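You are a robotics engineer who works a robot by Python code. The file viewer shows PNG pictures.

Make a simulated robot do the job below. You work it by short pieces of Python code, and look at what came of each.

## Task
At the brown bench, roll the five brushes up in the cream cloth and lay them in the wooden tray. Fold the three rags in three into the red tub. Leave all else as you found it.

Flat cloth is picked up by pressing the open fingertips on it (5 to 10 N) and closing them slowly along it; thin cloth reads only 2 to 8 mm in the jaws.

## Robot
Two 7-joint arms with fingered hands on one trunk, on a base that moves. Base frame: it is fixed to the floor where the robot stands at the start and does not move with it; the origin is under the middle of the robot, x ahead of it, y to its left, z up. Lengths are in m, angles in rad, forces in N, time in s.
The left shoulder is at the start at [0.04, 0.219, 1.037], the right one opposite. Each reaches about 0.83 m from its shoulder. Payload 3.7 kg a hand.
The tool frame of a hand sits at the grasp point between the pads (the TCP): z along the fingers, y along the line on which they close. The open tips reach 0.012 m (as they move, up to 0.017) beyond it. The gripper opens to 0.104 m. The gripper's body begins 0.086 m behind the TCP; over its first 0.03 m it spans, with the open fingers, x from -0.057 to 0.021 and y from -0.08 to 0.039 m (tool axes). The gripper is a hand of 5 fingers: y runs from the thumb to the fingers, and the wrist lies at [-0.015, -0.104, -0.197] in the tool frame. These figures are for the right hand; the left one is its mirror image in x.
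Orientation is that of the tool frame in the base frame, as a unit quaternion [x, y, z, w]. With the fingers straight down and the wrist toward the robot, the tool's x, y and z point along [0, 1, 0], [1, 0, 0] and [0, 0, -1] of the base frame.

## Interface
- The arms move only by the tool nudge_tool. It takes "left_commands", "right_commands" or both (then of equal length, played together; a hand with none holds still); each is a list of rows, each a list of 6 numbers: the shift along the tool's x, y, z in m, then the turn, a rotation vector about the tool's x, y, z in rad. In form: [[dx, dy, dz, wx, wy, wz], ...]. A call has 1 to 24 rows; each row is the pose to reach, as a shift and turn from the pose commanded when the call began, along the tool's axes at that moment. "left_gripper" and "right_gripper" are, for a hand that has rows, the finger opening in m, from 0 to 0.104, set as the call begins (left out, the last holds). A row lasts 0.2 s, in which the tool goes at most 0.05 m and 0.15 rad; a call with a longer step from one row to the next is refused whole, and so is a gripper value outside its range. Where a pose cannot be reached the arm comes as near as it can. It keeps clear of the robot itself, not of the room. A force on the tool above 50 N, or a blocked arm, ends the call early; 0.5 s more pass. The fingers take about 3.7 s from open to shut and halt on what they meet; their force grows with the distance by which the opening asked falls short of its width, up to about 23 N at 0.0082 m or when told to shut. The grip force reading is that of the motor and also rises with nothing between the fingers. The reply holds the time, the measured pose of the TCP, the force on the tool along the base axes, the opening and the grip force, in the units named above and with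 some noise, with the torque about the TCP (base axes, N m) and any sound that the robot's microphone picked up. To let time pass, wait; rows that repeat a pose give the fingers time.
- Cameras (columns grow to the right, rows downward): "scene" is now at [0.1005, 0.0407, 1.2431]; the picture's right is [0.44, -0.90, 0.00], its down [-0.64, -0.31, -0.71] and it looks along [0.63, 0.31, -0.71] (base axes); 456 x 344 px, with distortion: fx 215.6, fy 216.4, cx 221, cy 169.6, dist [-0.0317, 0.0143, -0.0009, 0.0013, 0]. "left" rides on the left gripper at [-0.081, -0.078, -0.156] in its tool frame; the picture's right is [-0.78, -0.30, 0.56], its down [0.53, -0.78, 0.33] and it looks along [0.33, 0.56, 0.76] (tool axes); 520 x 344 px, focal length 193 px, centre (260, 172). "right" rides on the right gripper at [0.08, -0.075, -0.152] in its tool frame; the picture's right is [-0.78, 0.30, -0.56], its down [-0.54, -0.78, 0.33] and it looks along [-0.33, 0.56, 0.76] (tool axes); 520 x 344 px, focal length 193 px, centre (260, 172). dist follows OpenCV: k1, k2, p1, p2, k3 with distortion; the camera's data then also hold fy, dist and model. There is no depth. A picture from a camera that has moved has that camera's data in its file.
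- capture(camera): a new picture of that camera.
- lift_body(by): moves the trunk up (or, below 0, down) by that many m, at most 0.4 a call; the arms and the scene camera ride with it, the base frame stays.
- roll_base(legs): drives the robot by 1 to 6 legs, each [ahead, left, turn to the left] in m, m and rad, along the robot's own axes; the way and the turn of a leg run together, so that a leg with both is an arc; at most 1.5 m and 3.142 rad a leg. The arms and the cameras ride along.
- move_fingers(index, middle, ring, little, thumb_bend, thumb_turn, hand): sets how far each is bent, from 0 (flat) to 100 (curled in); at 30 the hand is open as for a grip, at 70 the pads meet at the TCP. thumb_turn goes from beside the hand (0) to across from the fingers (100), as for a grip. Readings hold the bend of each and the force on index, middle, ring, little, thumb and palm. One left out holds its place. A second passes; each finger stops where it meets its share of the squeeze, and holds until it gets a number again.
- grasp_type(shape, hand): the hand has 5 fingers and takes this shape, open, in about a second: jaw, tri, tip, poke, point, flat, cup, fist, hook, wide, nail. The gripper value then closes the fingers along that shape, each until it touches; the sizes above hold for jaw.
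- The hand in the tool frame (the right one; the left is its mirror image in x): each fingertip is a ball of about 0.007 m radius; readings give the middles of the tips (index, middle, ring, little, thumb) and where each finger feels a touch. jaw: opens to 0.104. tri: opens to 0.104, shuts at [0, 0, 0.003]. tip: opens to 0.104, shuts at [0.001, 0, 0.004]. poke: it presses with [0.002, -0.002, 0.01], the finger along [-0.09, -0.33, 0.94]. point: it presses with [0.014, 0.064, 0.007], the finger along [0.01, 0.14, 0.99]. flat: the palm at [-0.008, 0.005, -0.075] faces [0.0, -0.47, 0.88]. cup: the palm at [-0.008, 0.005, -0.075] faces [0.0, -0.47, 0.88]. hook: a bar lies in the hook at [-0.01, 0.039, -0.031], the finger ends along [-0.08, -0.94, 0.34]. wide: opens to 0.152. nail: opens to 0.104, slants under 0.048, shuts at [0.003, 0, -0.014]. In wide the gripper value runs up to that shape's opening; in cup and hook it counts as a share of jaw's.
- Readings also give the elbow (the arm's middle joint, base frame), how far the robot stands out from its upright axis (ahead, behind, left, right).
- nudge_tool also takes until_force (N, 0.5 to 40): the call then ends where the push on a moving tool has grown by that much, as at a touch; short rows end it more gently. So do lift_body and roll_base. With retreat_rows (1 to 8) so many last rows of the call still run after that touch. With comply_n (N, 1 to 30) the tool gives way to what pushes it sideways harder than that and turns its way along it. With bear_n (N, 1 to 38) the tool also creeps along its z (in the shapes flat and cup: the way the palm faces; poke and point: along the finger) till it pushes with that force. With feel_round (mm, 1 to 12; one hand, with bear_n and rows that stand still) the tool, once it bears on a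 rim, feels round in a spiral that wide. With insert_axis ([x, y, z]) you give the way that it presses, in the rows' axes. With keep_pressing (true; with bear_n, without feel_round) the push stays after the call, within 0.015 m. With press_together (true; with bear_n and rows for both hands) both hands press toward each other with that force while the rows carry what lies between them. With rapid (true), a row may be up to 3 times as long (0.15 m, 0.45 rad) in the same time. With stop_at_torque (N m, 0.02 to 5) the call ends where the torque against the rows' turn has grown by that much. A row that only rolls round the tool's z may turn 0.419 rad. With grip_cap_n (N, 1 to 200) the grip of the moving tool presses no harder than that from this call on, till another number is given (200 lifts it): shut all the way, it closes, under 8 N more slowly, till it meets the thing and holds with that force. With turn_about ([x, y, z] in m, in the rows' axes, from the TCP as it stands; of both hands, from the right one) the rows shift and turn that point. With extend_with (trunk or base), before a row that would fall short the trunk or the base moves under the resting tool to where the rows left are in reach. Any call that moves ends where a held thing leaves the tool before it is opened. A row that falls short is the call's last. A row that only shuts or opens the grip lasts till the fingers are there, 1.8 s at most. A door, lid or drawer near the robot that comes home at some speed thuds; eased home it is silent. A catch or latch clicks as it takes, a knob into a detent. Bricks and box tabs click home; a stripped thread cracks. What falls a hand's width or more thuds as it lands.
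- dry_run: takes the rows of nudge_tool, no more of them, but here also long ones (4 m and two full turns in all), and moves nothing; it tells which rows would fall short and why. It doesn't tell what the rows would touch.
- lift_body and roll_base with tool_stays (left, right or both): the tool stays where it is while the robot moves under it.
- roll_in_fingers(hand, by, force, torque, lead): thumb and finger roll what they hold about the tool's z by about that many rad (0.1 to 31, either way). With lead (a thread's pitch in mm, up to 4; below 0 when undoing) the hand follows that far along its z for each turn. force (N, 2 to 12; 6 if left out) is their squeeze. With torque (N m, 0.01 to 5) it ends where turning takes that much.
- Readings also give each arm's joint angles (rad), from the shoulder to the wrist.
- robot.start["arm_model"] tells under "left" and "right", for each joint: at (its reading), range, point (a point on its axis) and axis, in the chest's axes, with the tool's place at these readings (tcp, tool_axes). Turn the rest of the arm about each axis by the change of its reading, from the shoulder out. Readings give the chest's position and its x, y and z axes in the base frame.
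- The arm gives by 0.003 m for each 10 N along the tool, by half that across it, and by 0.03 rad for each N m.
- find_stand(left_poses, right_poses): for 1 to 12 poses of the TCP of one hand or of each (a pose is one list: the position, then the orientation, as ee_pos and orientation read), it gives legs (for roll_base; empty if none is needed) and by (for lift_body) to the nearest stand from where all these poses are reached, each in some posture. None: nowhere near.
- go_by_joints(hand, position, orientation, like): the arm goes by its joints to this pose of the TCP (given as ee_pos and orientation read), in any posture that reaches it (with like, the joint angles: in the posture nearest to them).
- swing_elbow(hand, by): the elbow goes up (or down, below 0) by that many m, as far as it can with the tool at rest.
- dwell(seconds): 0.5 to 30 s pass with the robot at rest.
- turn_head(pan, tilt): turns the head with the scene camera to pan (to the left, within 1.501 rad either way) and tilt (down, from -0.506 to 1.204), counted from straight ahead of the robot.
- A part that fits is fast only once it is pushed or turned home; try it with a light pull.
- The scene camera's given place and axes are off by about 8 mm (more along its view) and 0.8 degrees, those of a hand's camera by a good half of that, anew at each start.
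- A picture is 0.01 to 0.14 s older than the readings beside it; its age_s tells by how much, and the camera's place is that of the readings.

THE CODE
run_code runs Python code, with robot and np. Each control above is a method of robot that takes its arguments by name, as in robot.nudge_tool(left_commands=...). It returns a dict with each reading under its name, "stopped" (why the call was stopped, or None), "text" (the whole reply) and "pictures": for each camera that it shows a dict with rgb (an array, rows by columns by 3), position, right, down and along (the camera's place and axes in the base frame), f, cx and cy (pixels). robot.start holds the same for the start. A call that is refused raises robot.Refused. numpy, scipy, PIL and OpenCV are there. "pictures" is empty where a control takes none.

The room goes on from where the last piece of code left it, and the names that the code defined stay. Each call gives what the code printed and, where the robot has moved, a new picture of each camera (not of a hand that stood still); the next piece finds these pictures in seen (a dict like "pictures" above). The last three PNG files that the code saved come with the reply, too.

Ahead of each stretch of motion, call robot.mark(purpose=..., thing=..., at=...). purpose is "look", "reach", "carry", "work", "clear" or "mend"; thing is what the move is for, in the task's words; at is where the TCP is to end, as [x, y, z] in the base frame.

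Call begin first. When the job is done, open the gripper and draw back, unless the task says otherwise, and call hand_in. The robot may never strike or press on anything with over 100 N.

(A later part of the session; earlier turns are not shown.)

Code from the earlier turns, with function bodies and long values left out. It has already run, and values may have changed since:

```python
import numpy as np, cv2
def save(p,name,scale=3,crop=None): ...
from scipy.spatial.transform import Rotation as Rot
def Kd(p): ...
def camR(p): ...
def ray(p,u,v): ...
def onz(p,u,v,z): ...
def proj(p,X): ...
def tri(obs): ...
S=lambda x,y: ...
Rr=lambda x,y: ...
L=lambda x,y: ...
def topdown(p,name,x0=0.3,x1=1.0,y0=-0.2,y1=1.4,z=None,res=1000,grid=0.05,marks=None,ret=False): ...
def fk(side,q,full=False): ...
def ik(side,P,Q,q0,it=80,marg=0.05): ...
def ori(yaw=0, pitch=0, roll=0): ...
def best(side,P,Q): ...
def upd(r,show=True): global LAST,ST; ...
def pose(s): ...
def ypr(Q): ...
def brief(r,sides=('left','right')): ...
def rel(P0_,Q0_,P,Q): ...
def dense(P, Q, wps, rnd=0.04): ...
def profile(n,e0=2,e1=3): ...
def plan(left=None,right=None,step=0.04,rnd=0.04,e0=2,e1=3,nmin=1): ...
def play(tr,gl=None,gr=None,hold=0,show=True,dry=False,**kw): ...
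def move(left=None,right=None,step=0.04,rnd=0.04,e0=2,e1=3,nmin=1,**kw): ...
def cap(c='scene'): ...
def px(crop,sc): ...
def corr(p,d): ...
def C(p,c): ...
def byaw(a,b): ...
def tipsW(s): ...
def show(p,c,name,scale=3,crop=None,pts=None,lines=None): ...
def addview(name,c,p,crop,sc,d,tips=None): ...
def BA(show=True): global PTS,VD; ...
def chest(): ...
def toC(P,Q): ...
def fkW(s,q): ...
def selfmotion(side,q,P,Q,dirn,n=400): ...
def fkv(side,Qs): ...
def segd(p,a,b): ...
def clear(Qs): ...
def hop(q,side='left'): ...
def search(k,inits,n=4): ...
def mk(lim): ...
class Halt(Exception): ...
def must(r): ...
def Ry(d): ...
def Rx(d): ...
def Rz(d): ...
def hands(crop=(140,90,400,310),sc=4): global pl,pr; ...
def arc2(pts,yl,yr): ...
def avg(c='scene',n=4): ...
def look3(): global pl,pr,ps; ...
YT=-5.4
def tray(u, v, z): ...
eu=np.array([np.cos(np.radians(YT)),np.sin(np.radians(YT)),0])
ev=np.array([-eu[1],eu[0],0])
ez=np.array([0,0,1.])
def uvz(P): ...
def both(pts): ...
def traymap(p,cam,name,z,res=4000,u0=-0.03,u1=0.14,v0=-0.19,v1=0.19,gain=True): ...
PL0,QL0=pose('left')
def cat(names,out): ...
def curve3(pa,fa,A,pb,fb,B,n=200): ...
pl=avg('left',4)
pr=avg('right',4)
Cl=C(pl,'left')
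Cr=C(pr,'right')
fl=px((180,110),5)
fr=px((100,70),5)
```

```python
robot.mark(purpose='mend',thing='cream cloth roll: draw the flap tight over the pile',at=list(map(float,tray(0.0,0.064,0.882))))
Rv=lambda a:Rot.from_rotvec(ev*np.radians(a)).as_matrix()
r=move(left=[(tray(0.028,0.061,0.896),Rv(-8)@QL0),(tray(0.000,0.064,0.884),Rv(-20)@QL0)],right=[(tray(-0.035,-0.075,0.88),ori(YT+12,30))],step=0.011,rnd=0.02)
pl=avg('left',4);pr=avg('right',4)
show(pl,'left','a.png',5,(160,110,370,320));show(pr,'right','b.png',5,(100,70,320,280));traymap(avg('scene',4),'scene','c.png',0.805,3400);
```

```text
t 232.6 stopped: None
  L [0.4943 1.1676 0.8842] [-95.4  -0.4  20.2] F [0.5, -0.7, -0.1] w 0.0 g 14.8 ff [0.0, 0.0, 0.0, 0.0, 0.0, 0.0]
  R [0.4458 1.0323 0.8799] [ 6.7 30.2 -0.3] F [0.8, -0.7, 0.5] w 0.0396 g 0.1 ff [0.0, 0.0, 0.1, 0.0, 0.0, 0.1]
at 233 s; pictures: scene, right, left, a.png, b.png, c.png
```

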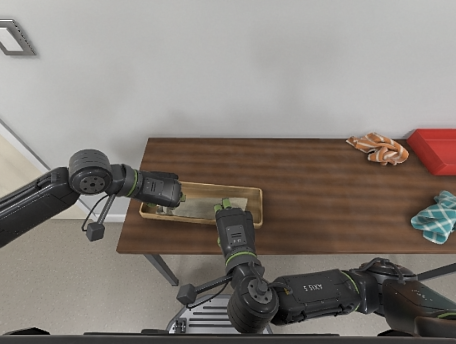

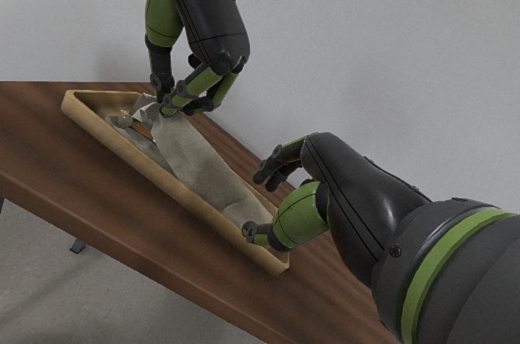

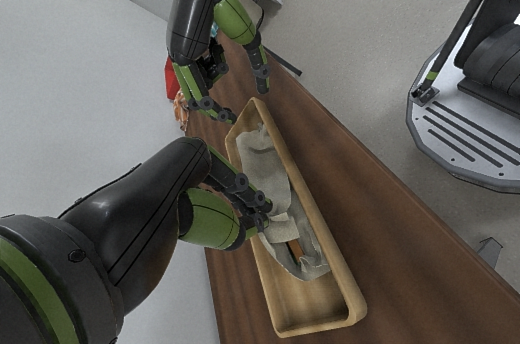

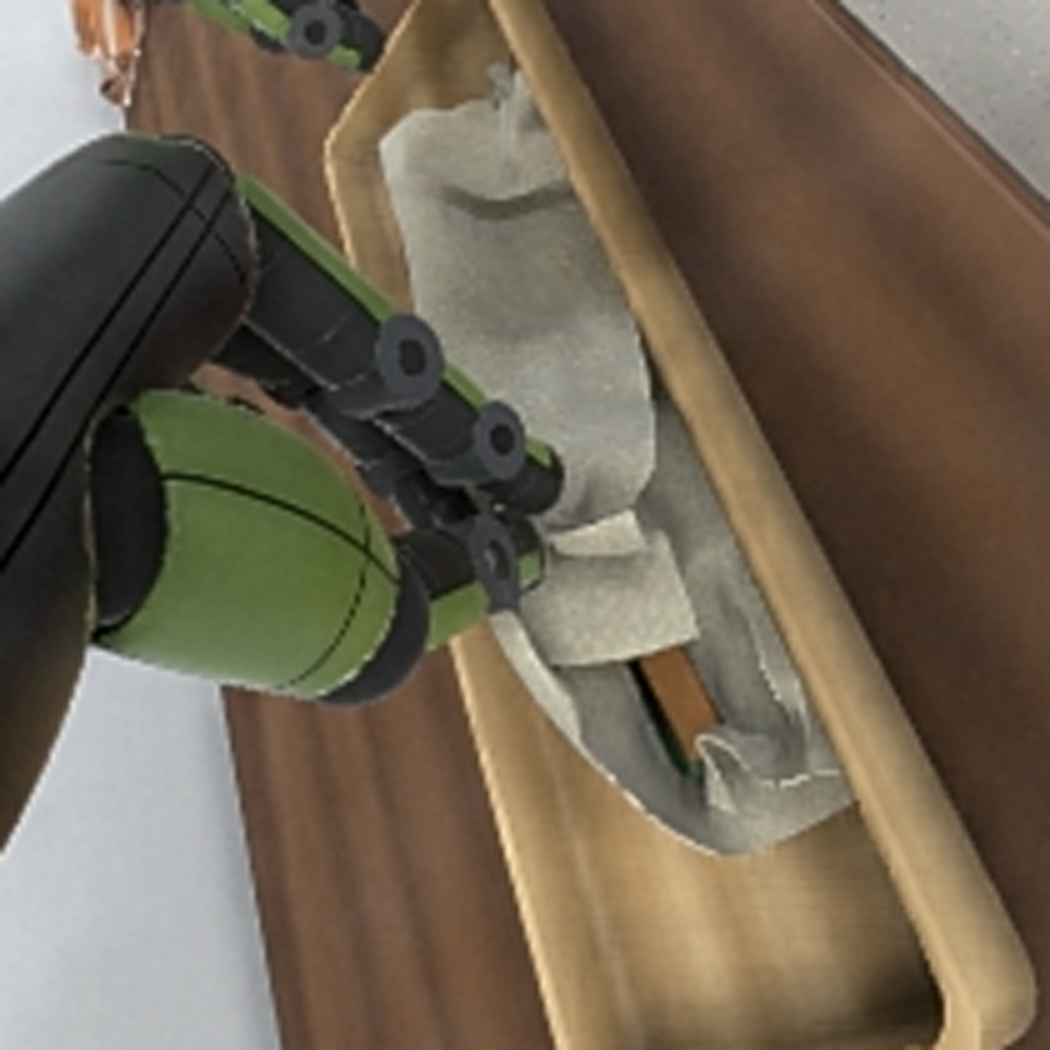

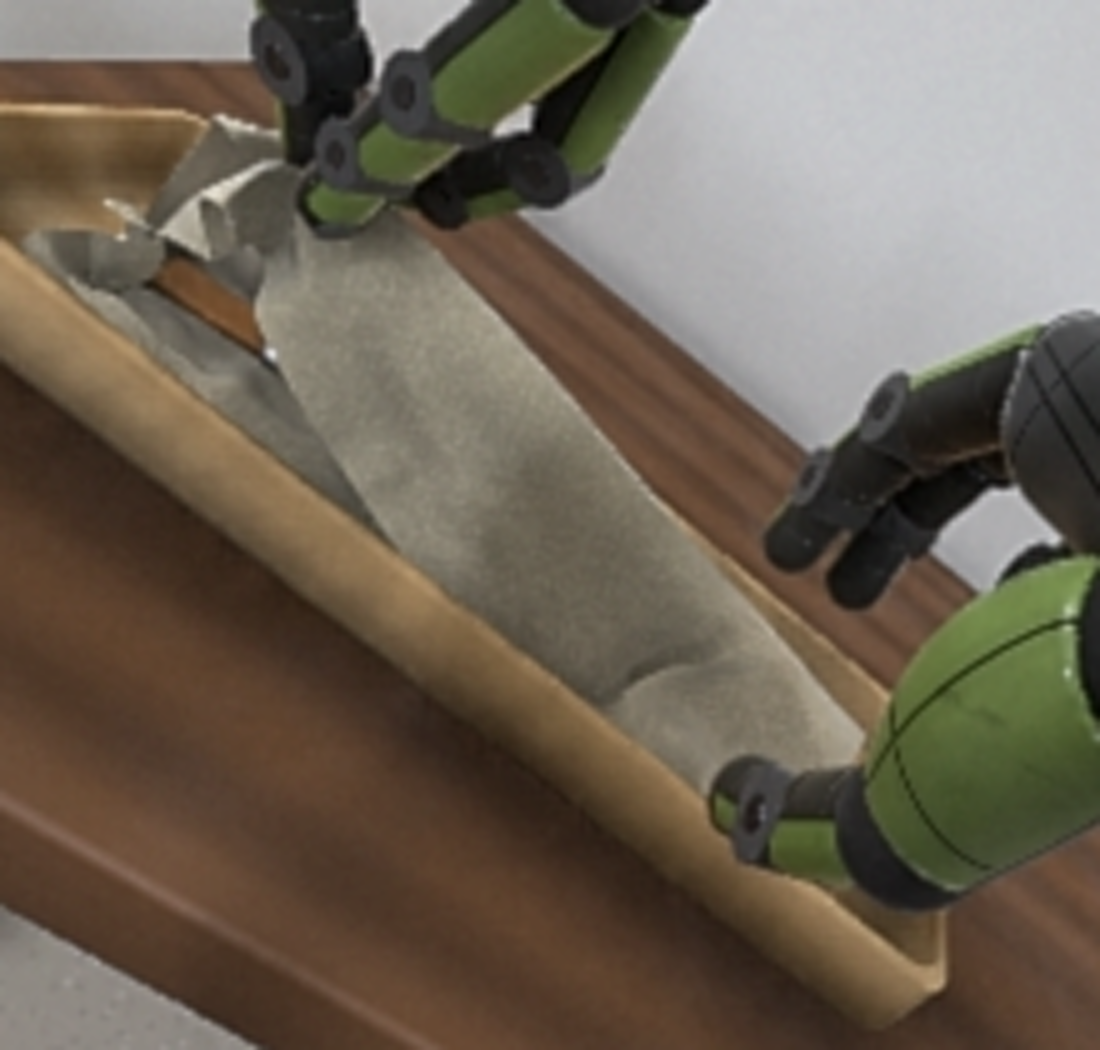

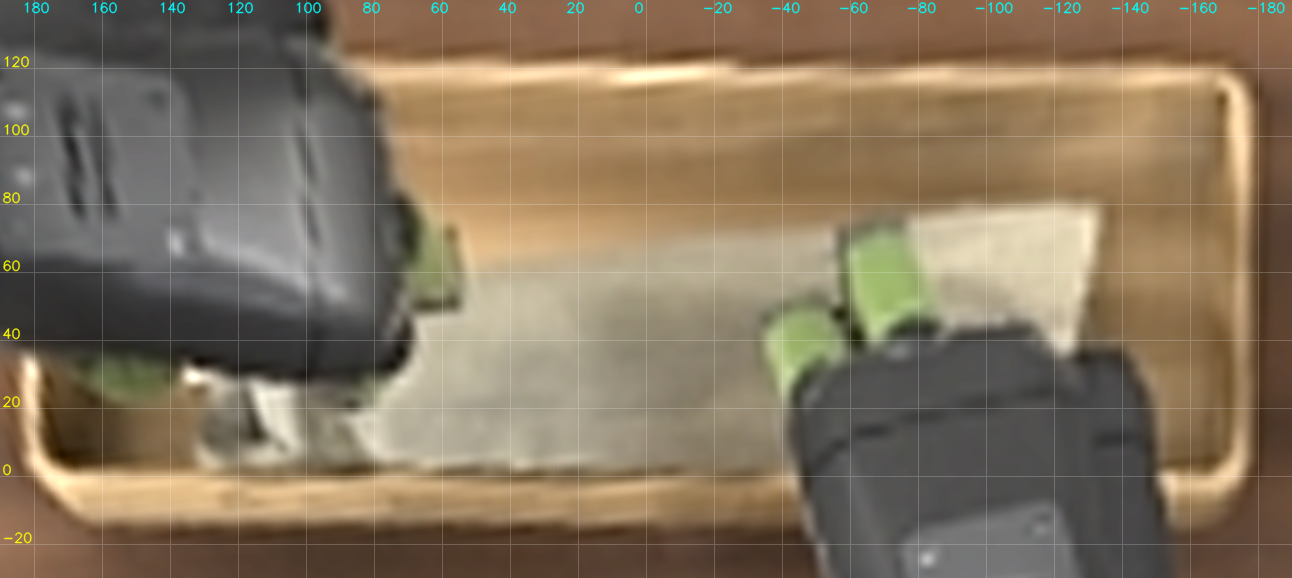

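```python
Cl=C(pl,'left');Cr=C(pr,'right')
fl=px((160,110),5);fr=px((100,70),5)
for X,e in curve3(Cr,fr,[(500,322),(560,392),(620,460),(680,528),(740,595),(800,660),(860,730)],Cl,fl,[(470,470),(425,350),(412,290),(405,240),(390,190),(380,145)]): print(uvz(X).round(4),e)
ps=avg('scene',4);Cs=C(ps,'scene')
S=[tray(u,v,0.805) for u,v in [(0.060,0.05),(0.068,0.0),(0.072,-0.05),(0.078,-0.09),(0.080,-0.13)]]
Spx=[tuple(p) for p in proj(Cs,np.array(S))]
for X,e in curve3(Cr,fr,[(500,322),(560,392),(620,460),(680,528),(740,595),(800,660),(860,730)],Cs,lambda a,b:(a,b),Spx): print('s',uvz(X).round(4),e)
```

```text
[0.0127 0.0226 0.874 ] [0.0, 0.0]
[0.0246 0.0035 0.8639] [0.0, 0.0]
[ 0.0326 -0.0186  0.8554] [0.0, 0.0]
[ 0.0367 -0.043   0.8486] [0.0, 0.0]
[ 0.049  -0.0705  0.8372] [0.0, 0.0]
[ 0.0605 -0.1011  0.8261] [0.0, 0.0]
[ 0.0773 -0.1388  0.8097] [0.0, 0.0]
s [0.0263 0.0257 0.8677] [0.0, 0.0]
s [0.0349 0.0048 0.8588] [0.0001, 0.0001]
s [ 0.0427 -0.0181  0.8504] [0.0002, 0.0002]
s [ 0.05   -0.044   0.8416] [0.0001, 0.0001]
s [ 0.0599 -0.0725  0.8313] [0.0001, 0.0001]
s [ 0.0691 -0.1036  0.8213] [0.0001, 0.0001]
s [ 0.0718 -0.1325  0.8149] [0.0039, 0.0039]
at 233 s; pictures: none, as the robot has not moved
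```

```python
QRp=ori(YT+28,3)
P=tray(0.054,-0.068,0.821)
robot.mark(purpose='mend',thing='cream cloth roll: pinch the slack ridge on the right',at=list(map(float,P)))
tr=plan(right=[(tray(0.045,-0.072,0.875),QRp),(P+[0,0,0.03],QRp),(P,QRp)],step=0.025,rnd=0.02,e1=4)
r=must(play(tr,gr=0.054))
pl=avg('left',2);pr=avg('right',2)
show(pl,'left','a.png',5,(180,70,370,260));show(pr,'right','b.png',4,(130,80,370,310))
```

```text
t 235.4 stopped: None
  R [0.5349 1.0307 0.8203] [22.4  3.   0.1] F [0.7, -0.2, 0.3] w 0.052 g 0.0 ff [0.0, 0.1, 0.1, 0.0, 0.0, 0.1]
at 235 s; pictures: scene, right, a.png, b.png
```

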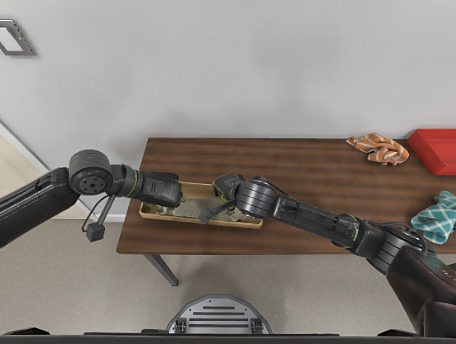

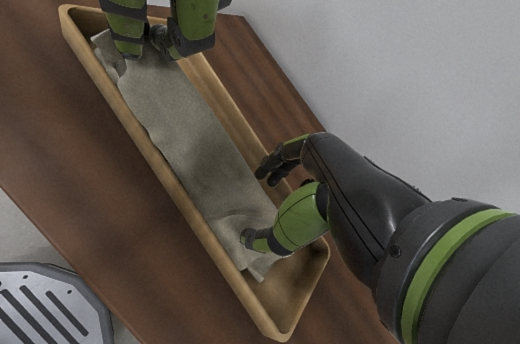

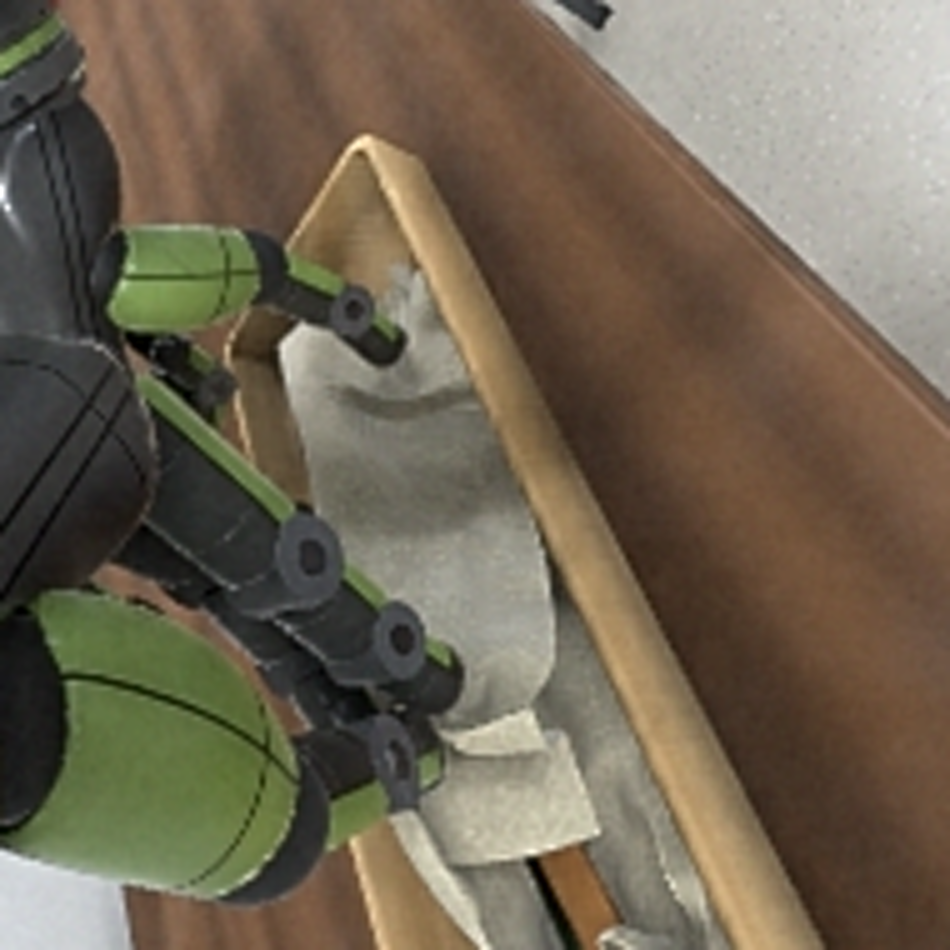

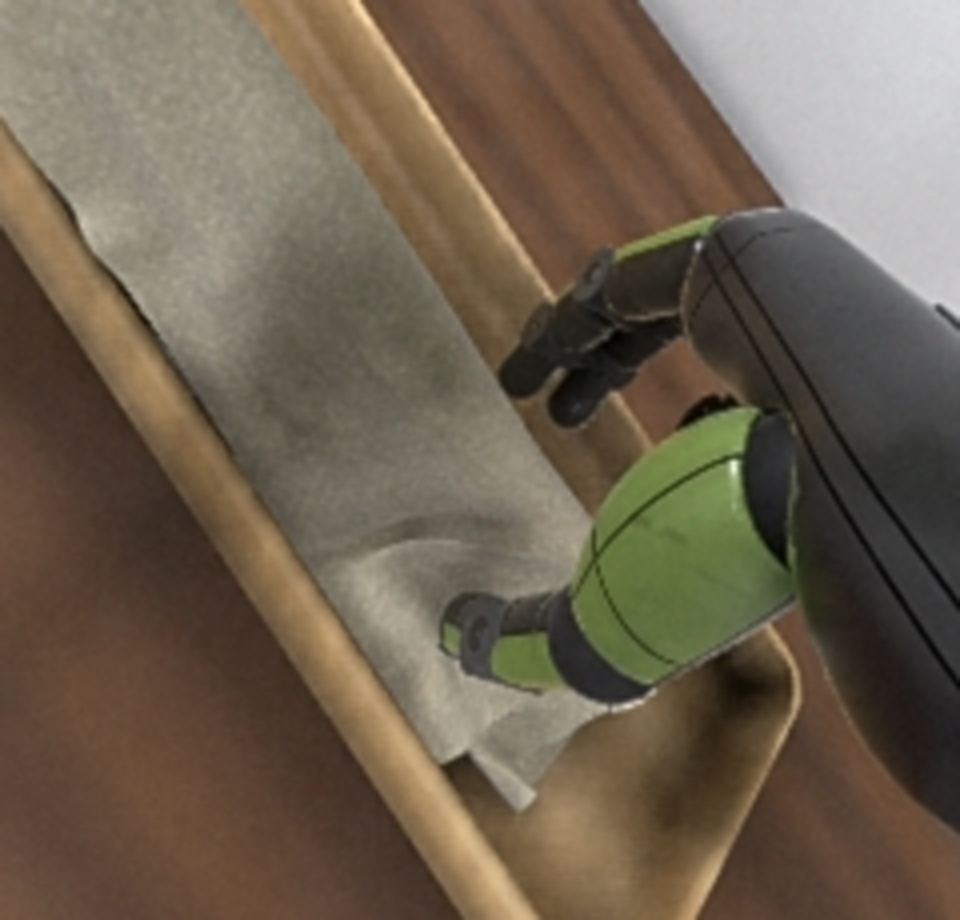

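```python
rows=[[0,-d,0.003,0,0,0] for d in [.002,.005,.008,.011,.014,.017,.019,.020,.020,.020,.020,.020]]
r=upd(robot.nudge_tool(right_commands=rows,right_gripper=0,grip_cap_n=15))
print(r['right_bend'],r['right_fingertips'],uvz(pose('right')[0]))
pl=avg('left',2);pr=avg('right',2)
show(pl,'left','a.png',5,(180,70,370,260));show(pr,'right','b.png',4,(130,80,370,310))
```

```text
t 238.1 stopped: None
  L [0.4942 1.1669 0.8841] [-95.4  -0.3  20.3] F [0.3, -0.6, -0.1] w 0.0 g 15.0 ff [0.0, 0.0, 0.0, 0.0, 0.0, 0.0]
  R [0.5178 1.0234 0.8184] [22.3  3.1  0. ] F [1.7, -0.2, 3.8] w 0.0006 g 4.9 ff [2.2, 2.1, 0.1, 0.0, 2.0, 0.0]
[67.0, 70.0, 97.0, 98.0, 71.0, 100.0] [[0.0082, 0.0118, 0.0045], [-0.009, 0.0047, 0.0047], [-0.0253, -0.0067, -0.0591], [-0.0374, -0.0084, -0.0645], [0.0014, -0.005, 0.0019]] [ 0.0373 -0.0774  0.8184]
at 238 s; pictures: scene, right, a.png, b.png
```

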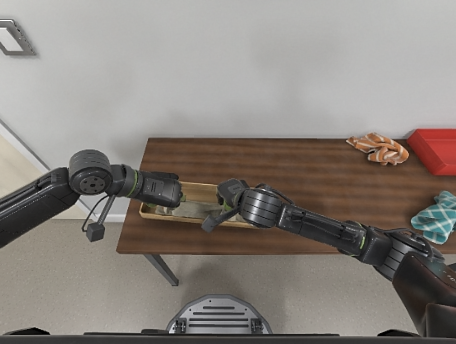

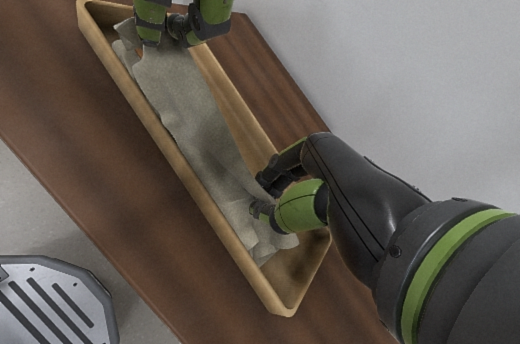

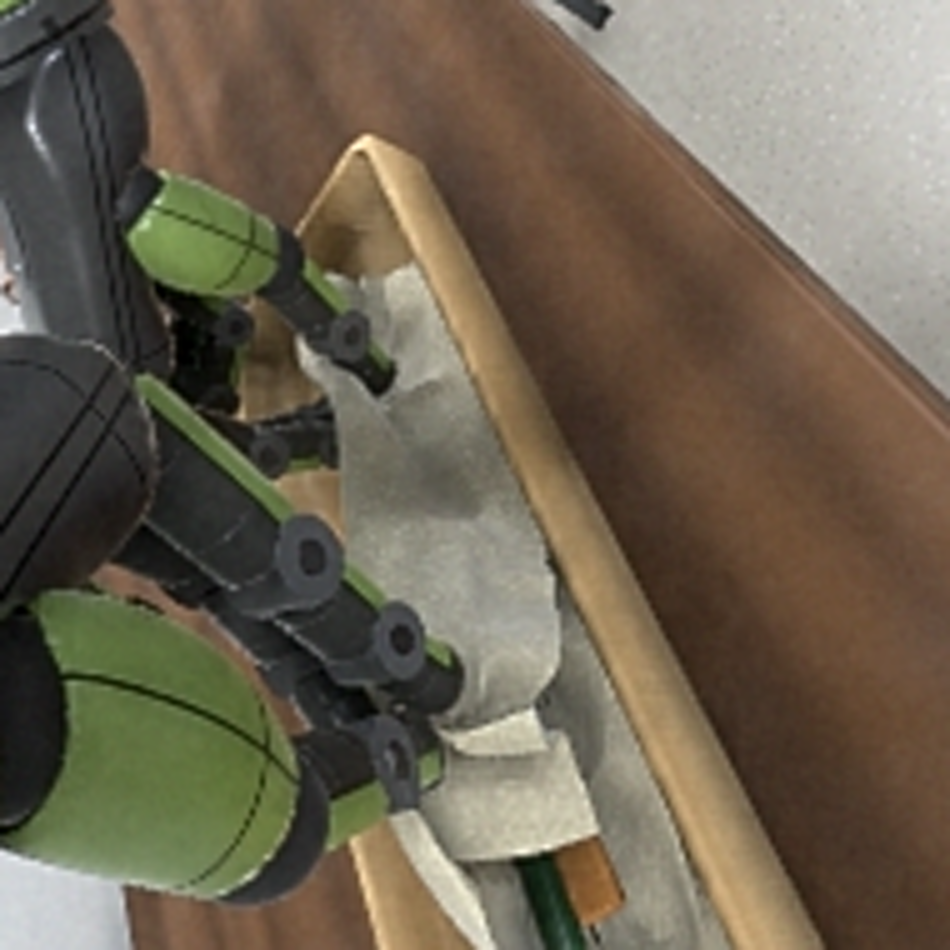

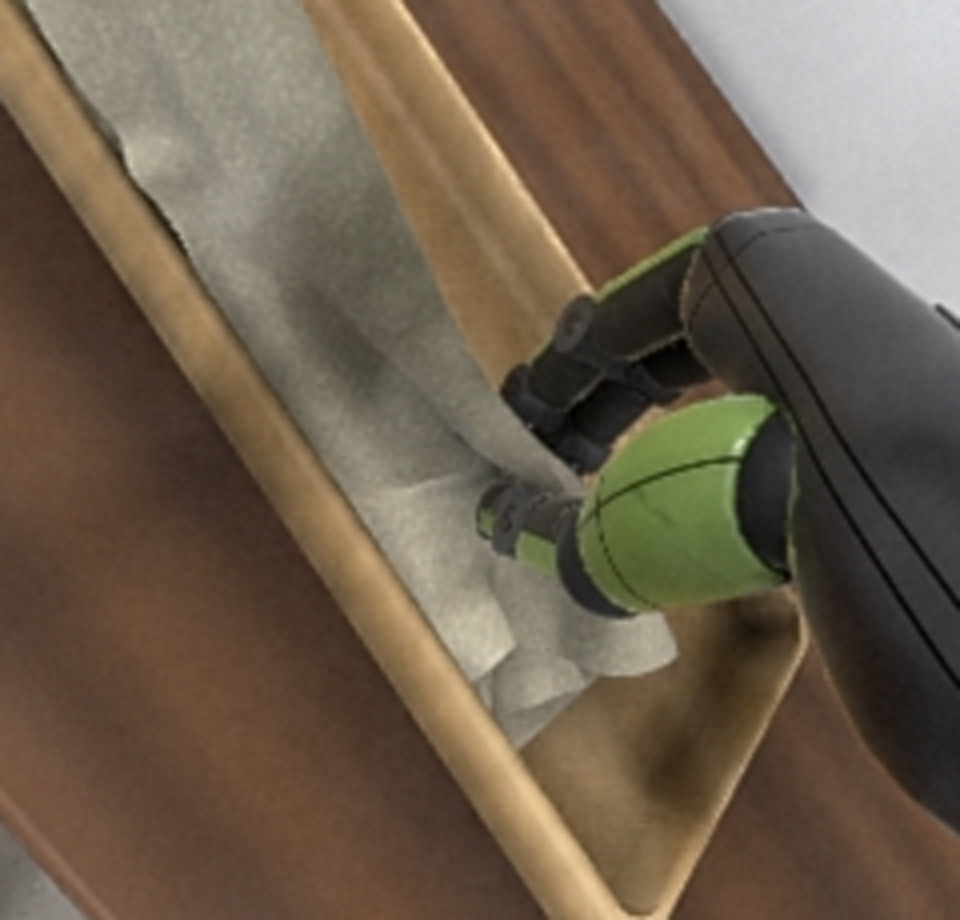

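```python
PR,QR=pose('right')
r=move(right=[(PR+0.013*ez-0.004*eu,QR)],step=0.004,hold=2)
print(r['right_bend'],r['right_fingertips'],uvz(pose('right')[0]))
pl=avg('left',2);pr=avg('right',2)
show(pl,'left','a.png',5,(180,90,370,320));show(pr,'right','b.png',4,(90,10,370,290))
```

```text
t 239.8 stopped: None
  R [0.5131 1.0239 0.83  ] [22.3  3.1  0. ] F [0.4, -0.1, 0.1] w 0.0 g 6.5 ff [0.0, 0.1, 0.0, 0.0, 0.0, 0.0]
[70.0, 70.0, 100.0, 100.0, 70.0, 100.0] [[0.009, 0.0089, 0.0037], [-0.0082, 0.005, 0.0044], [-0.0241, -0.0039, -0.0649], [-0.0373, -0.0049, -0.0698], [0.0012, -0.0052, 0.0022]] [ 0.0325 -0.0774  0.83  ]
at 240 s; pictures: scene, right, a.png, b.png
```

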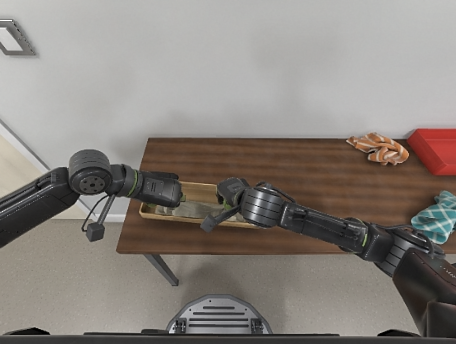

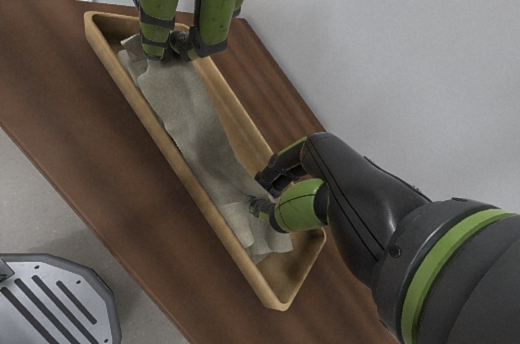

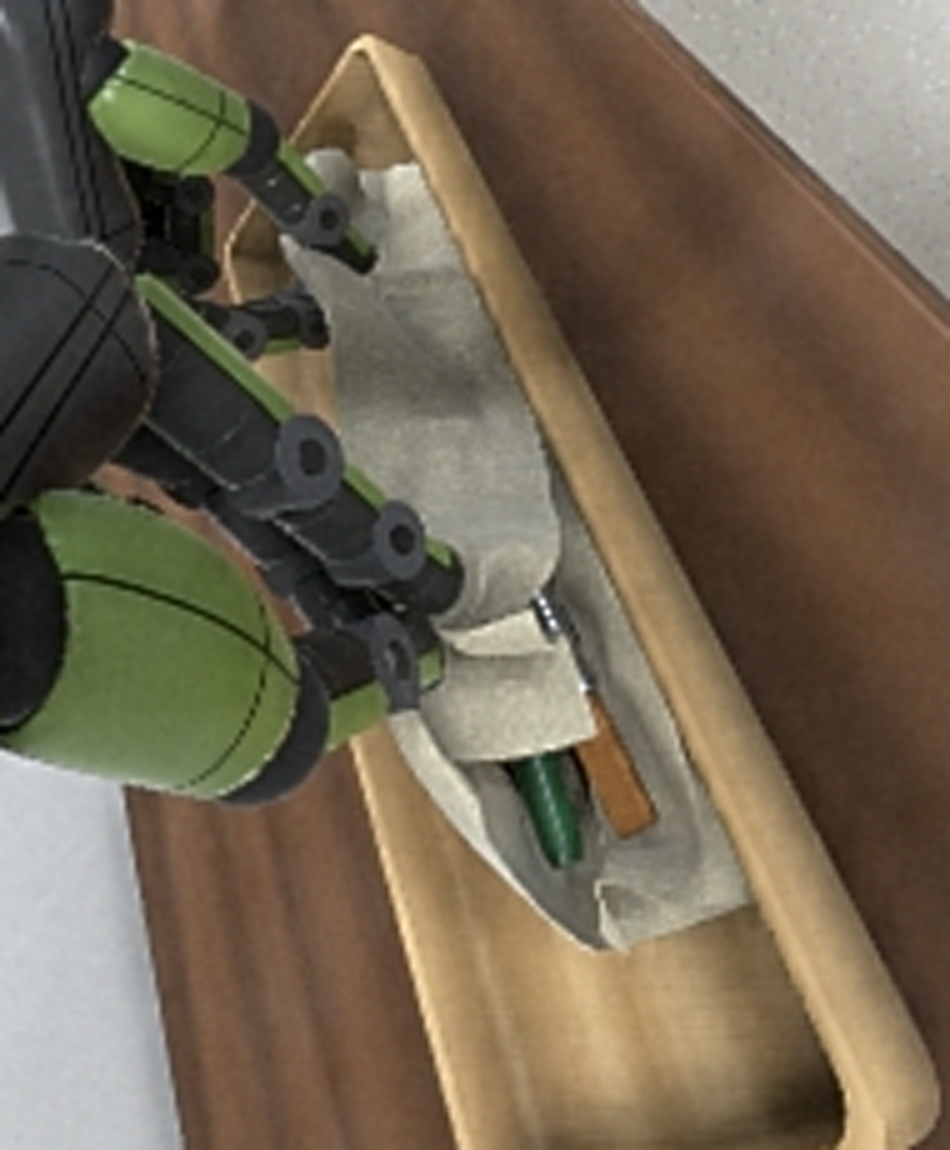

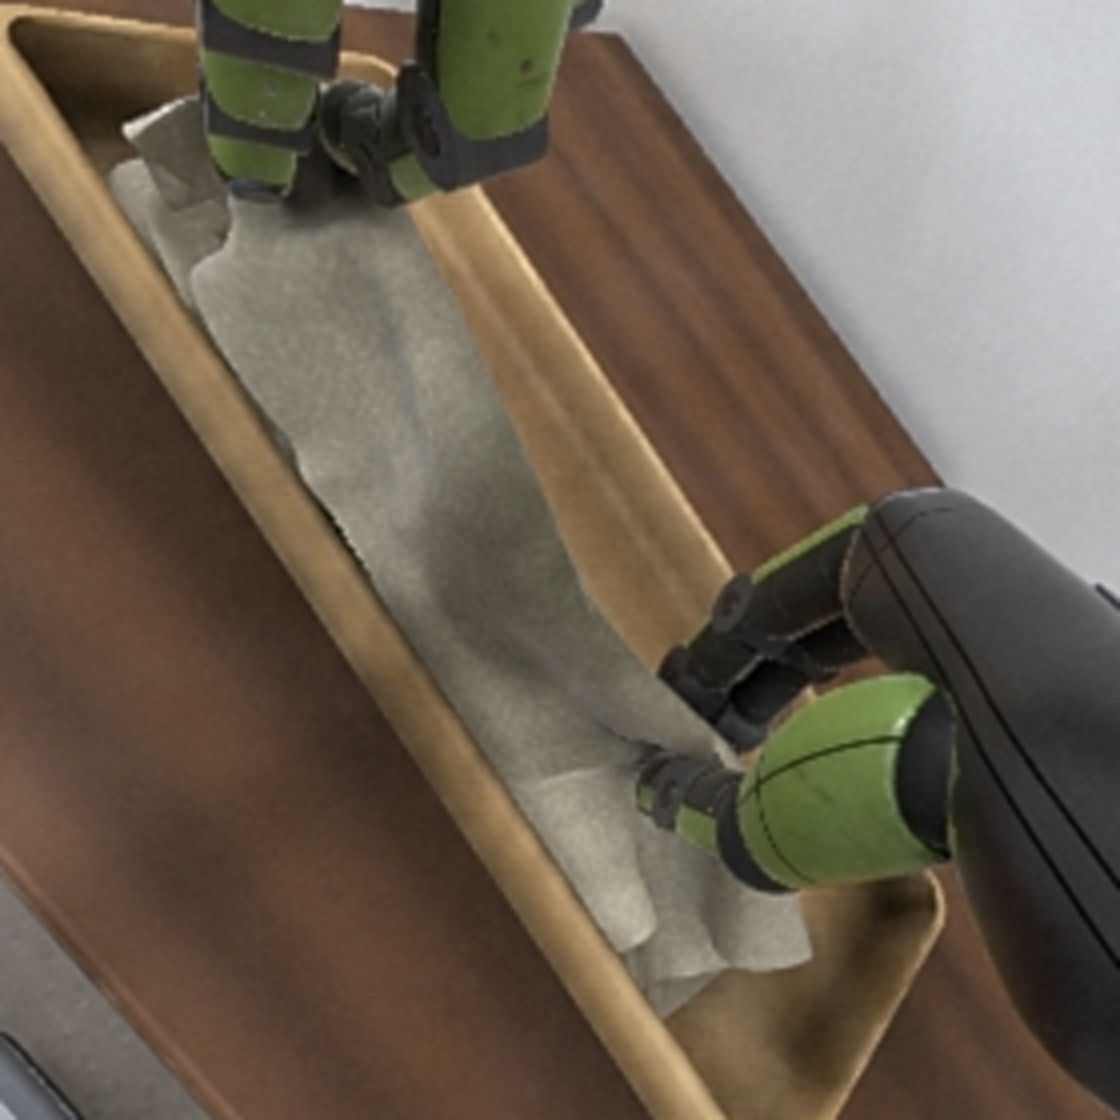

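```python
robot.mark(purpose='mend',thing='cream cloth roll: lay the flap over the near rim',at=list(map(float,tray(-0.04,0.066,0.80))))
QLd=ori(-90+YT,-2)
r=move(left=[(tray(-0.024,0.066,0.868),Rv(-16)@QL0),(tray(-0.041,0.068,0.838),Rv(-8)@QL0),(tray(-0.039,0.068,0.806),QLd)],
       right=[(tray(0.020,-0.078,0.834),ori(YT+24,18)),(tray(0.008,-0.079,0.831),ori(YT+20,33))],step=0.013,rnd=0.015)
print(r['right_bend'],r['right_fingertips'],uvz(pose('right')[0]))
pl=avg('left',2);pr=avg('right',2)
show(pl,'left','a.png',5,(150,90,370,320));show(pr,'right','b.png',4,(90,40,370,300));traymap(avg('scene',4),'scene','c.png',0.81,3400,u0=-0.08);
```

```text
t 243.3 stopped: None
  L [0.4551 1.1755 0.8065] [-95.6  -1.8  -0.1] F [0.2, -0.3, 0.4] w 0.0 g 15.0 ff [0.0, 0.0, 0.1, 0.1, 0.0, 0.0]
  R [0.4891 1.0243 0.8312] [15.1 32.9  0.3] F [1.1, -0.3, 0.4] w 0.0 g 6.8 ff [0.0, 0.0, 0.0, 0.0, 0.0, 0.1]
[70.0, 70.0, 100.0, 100.0, 70.0, 100.0] [[0.009, 0.0089, 0.0037], [-0.0085, 0.0047, 0.0047], [-0.0251, -0.004, -0.0665], [-0.0373, -0.0049, -0.0698], [0.0012, -0.0052, 0.0022]] [ 0.0086 -0.0792  0.8312]
at 244 s; pictures: scene, right, left, a.png, b.png, c.png
```

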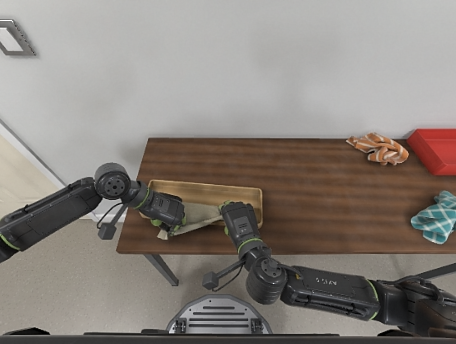

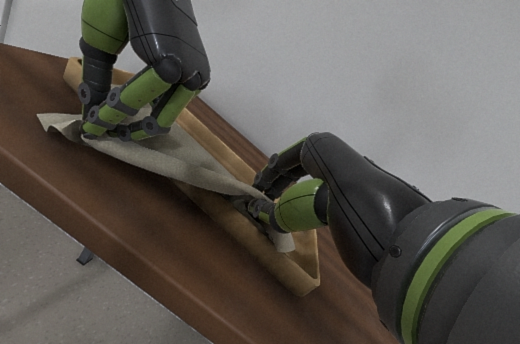

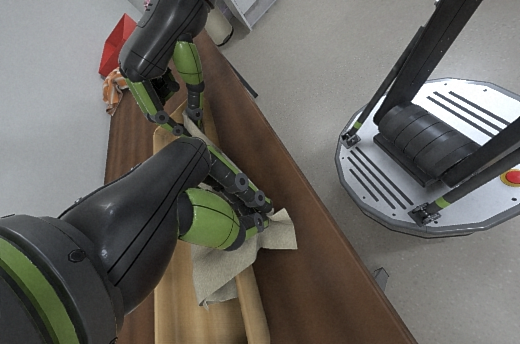

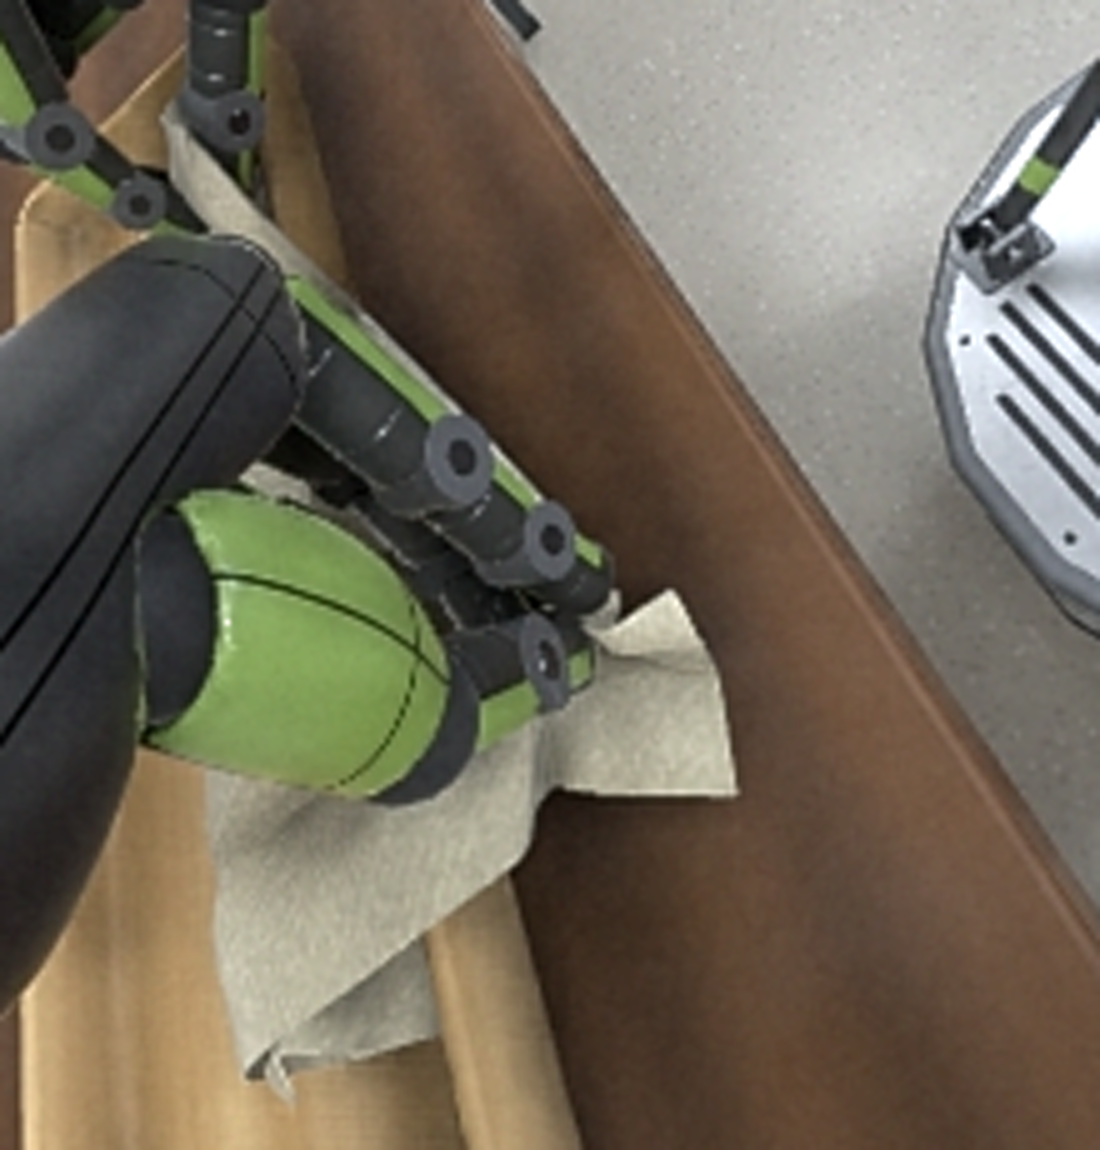

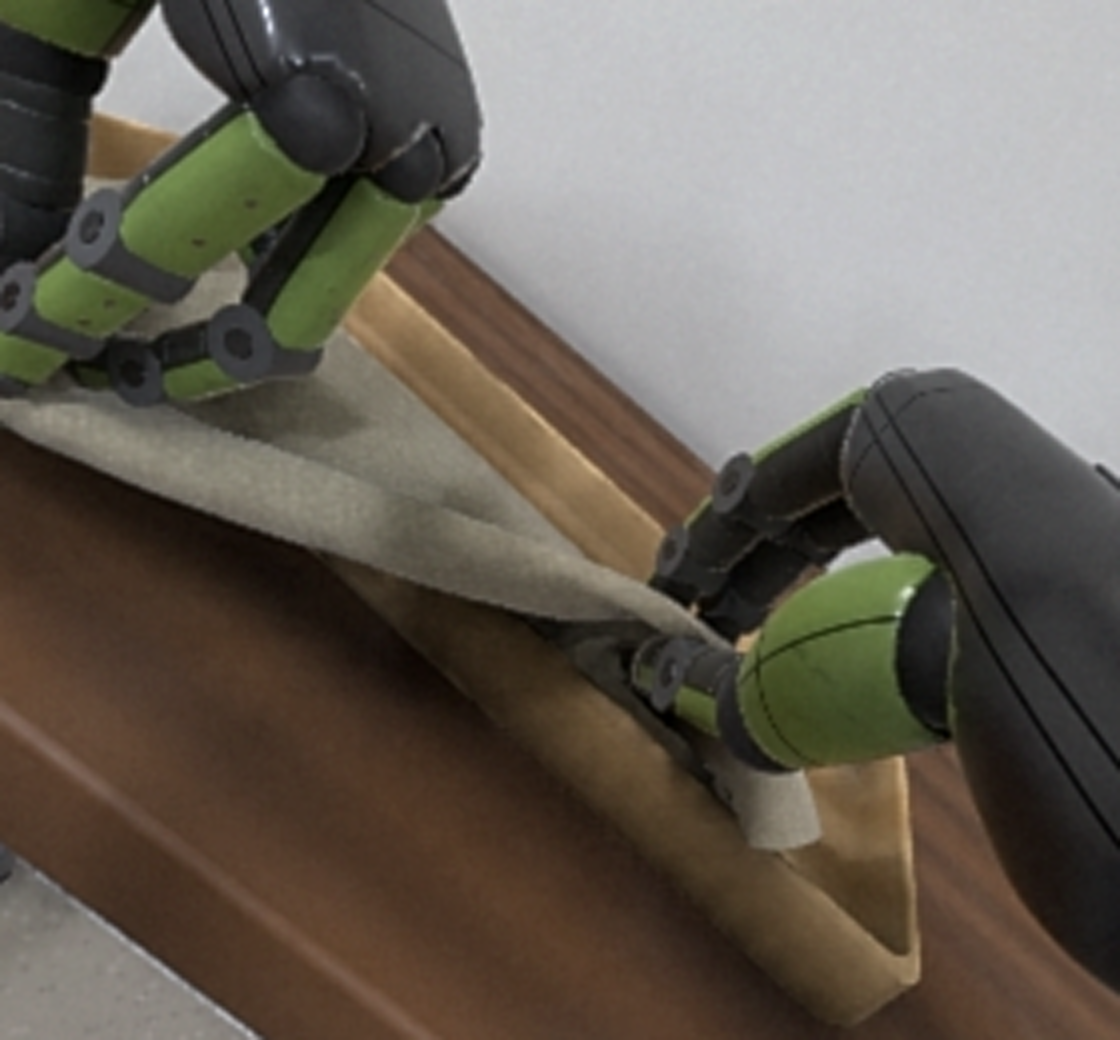

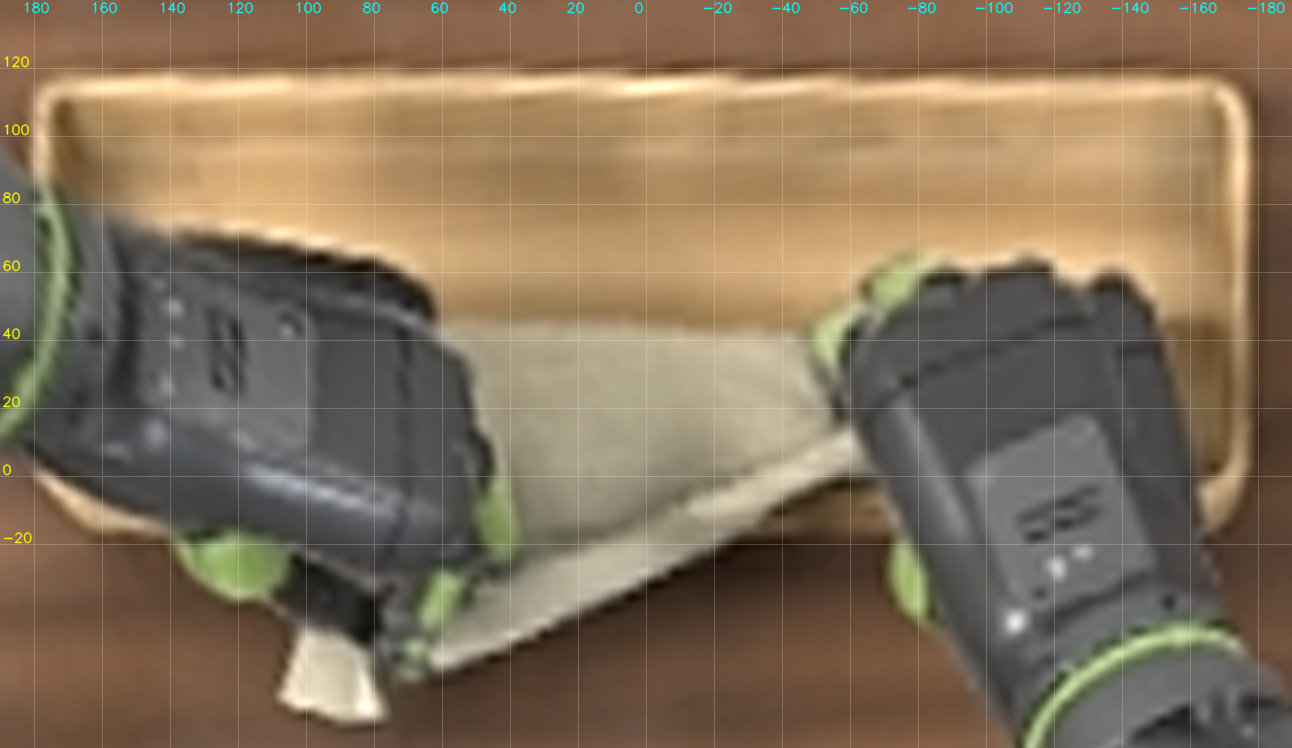

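```python
robot.mark(purpose='mend',thing='cream cloth roll: let go of the flap and smooth its corner',at=list(map(float,tray(-0.039,0.088,0.795))))
PL,QLc=pose('left');PR,QRc=pose('right')
r=must(move(left=[(tray(-0.038,0.068,0.797),QLd)],right=[(PR-0.012*eu+0.004*ez,QRc)],step=0.004,nmin=5,gr=0.03))
rows=[[0]*6]*3
r=upd(robot.nudge_tool(left_commands=rows,bear_n=3))
rows=[[0,-d,0,0,0,0] for d in [.002,.005,.008,.011,.014,.017,.020,.021,.021]]
r=upd(robot.nudge_tool(left_commands=rows,left_gripper=0.042,bear_n=3))
pl=avg('left',2);pr=avg('right',2)
show(pl,'left','a.png',5,(150,90,370,320));show(pr,'right','b.png',4,(30,40,370,300))
```

```text
t 244.8 stopped: None
  L [0.4562 1.1751 0.7967] [-95.5  -2.3  -0.2] F [-0.1, -0.2, 0.5] w 0.0 g 15.5 ff [0.0, 0.1, 0.0, 0.0, 0.1, 0.1]
  R [0.4763 1.0259 0.8346] [14.9 32.9  0.3] F [1.0, -0.5, 0.7] w 0.0298 g 0.1 ff [0.0, 0.1, 0.0, 0.0, 0.0, 0.0]
t 245.8 stopped: None
  L [0.4568 1.1758 0.7941] [-95.5  -2.3  -0.2] F [0.2, -0.3, 0.9] w 0.0 g 15.5 ff [0.0, 0.0, 0.1, 0.1, 0.0, 0.0]
  R [0.4764 1.0259 0.8346] [14.9 32.9  0.3] F [0.9, -0.4, 0.6] w 0.0298 g 0.3 ff [0.0, 0.0, 0.0, 0.0, 0.1, 0.1]
t 247.8 stopped: None
  L [0.4578 1.1958 0.7951] [-95.5  -2.1  -0.2] F [0.3, -1.0, 3.4] w 0.042 g 0.0 ff [0.0, 0.0, 0.0, 0.0, 0.0, 0.0]
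  R [0.4762 1.0258 0.8347] [14.9 32.9  0.3] F [1.2, -0.5, 0.6] w 0.0298 g 0.0 ff [0.0, 0.0, 0.0, 0.0, 0.1, 0.0]
at 248 s; pictures: scene, right, left, a.png, b.png
```

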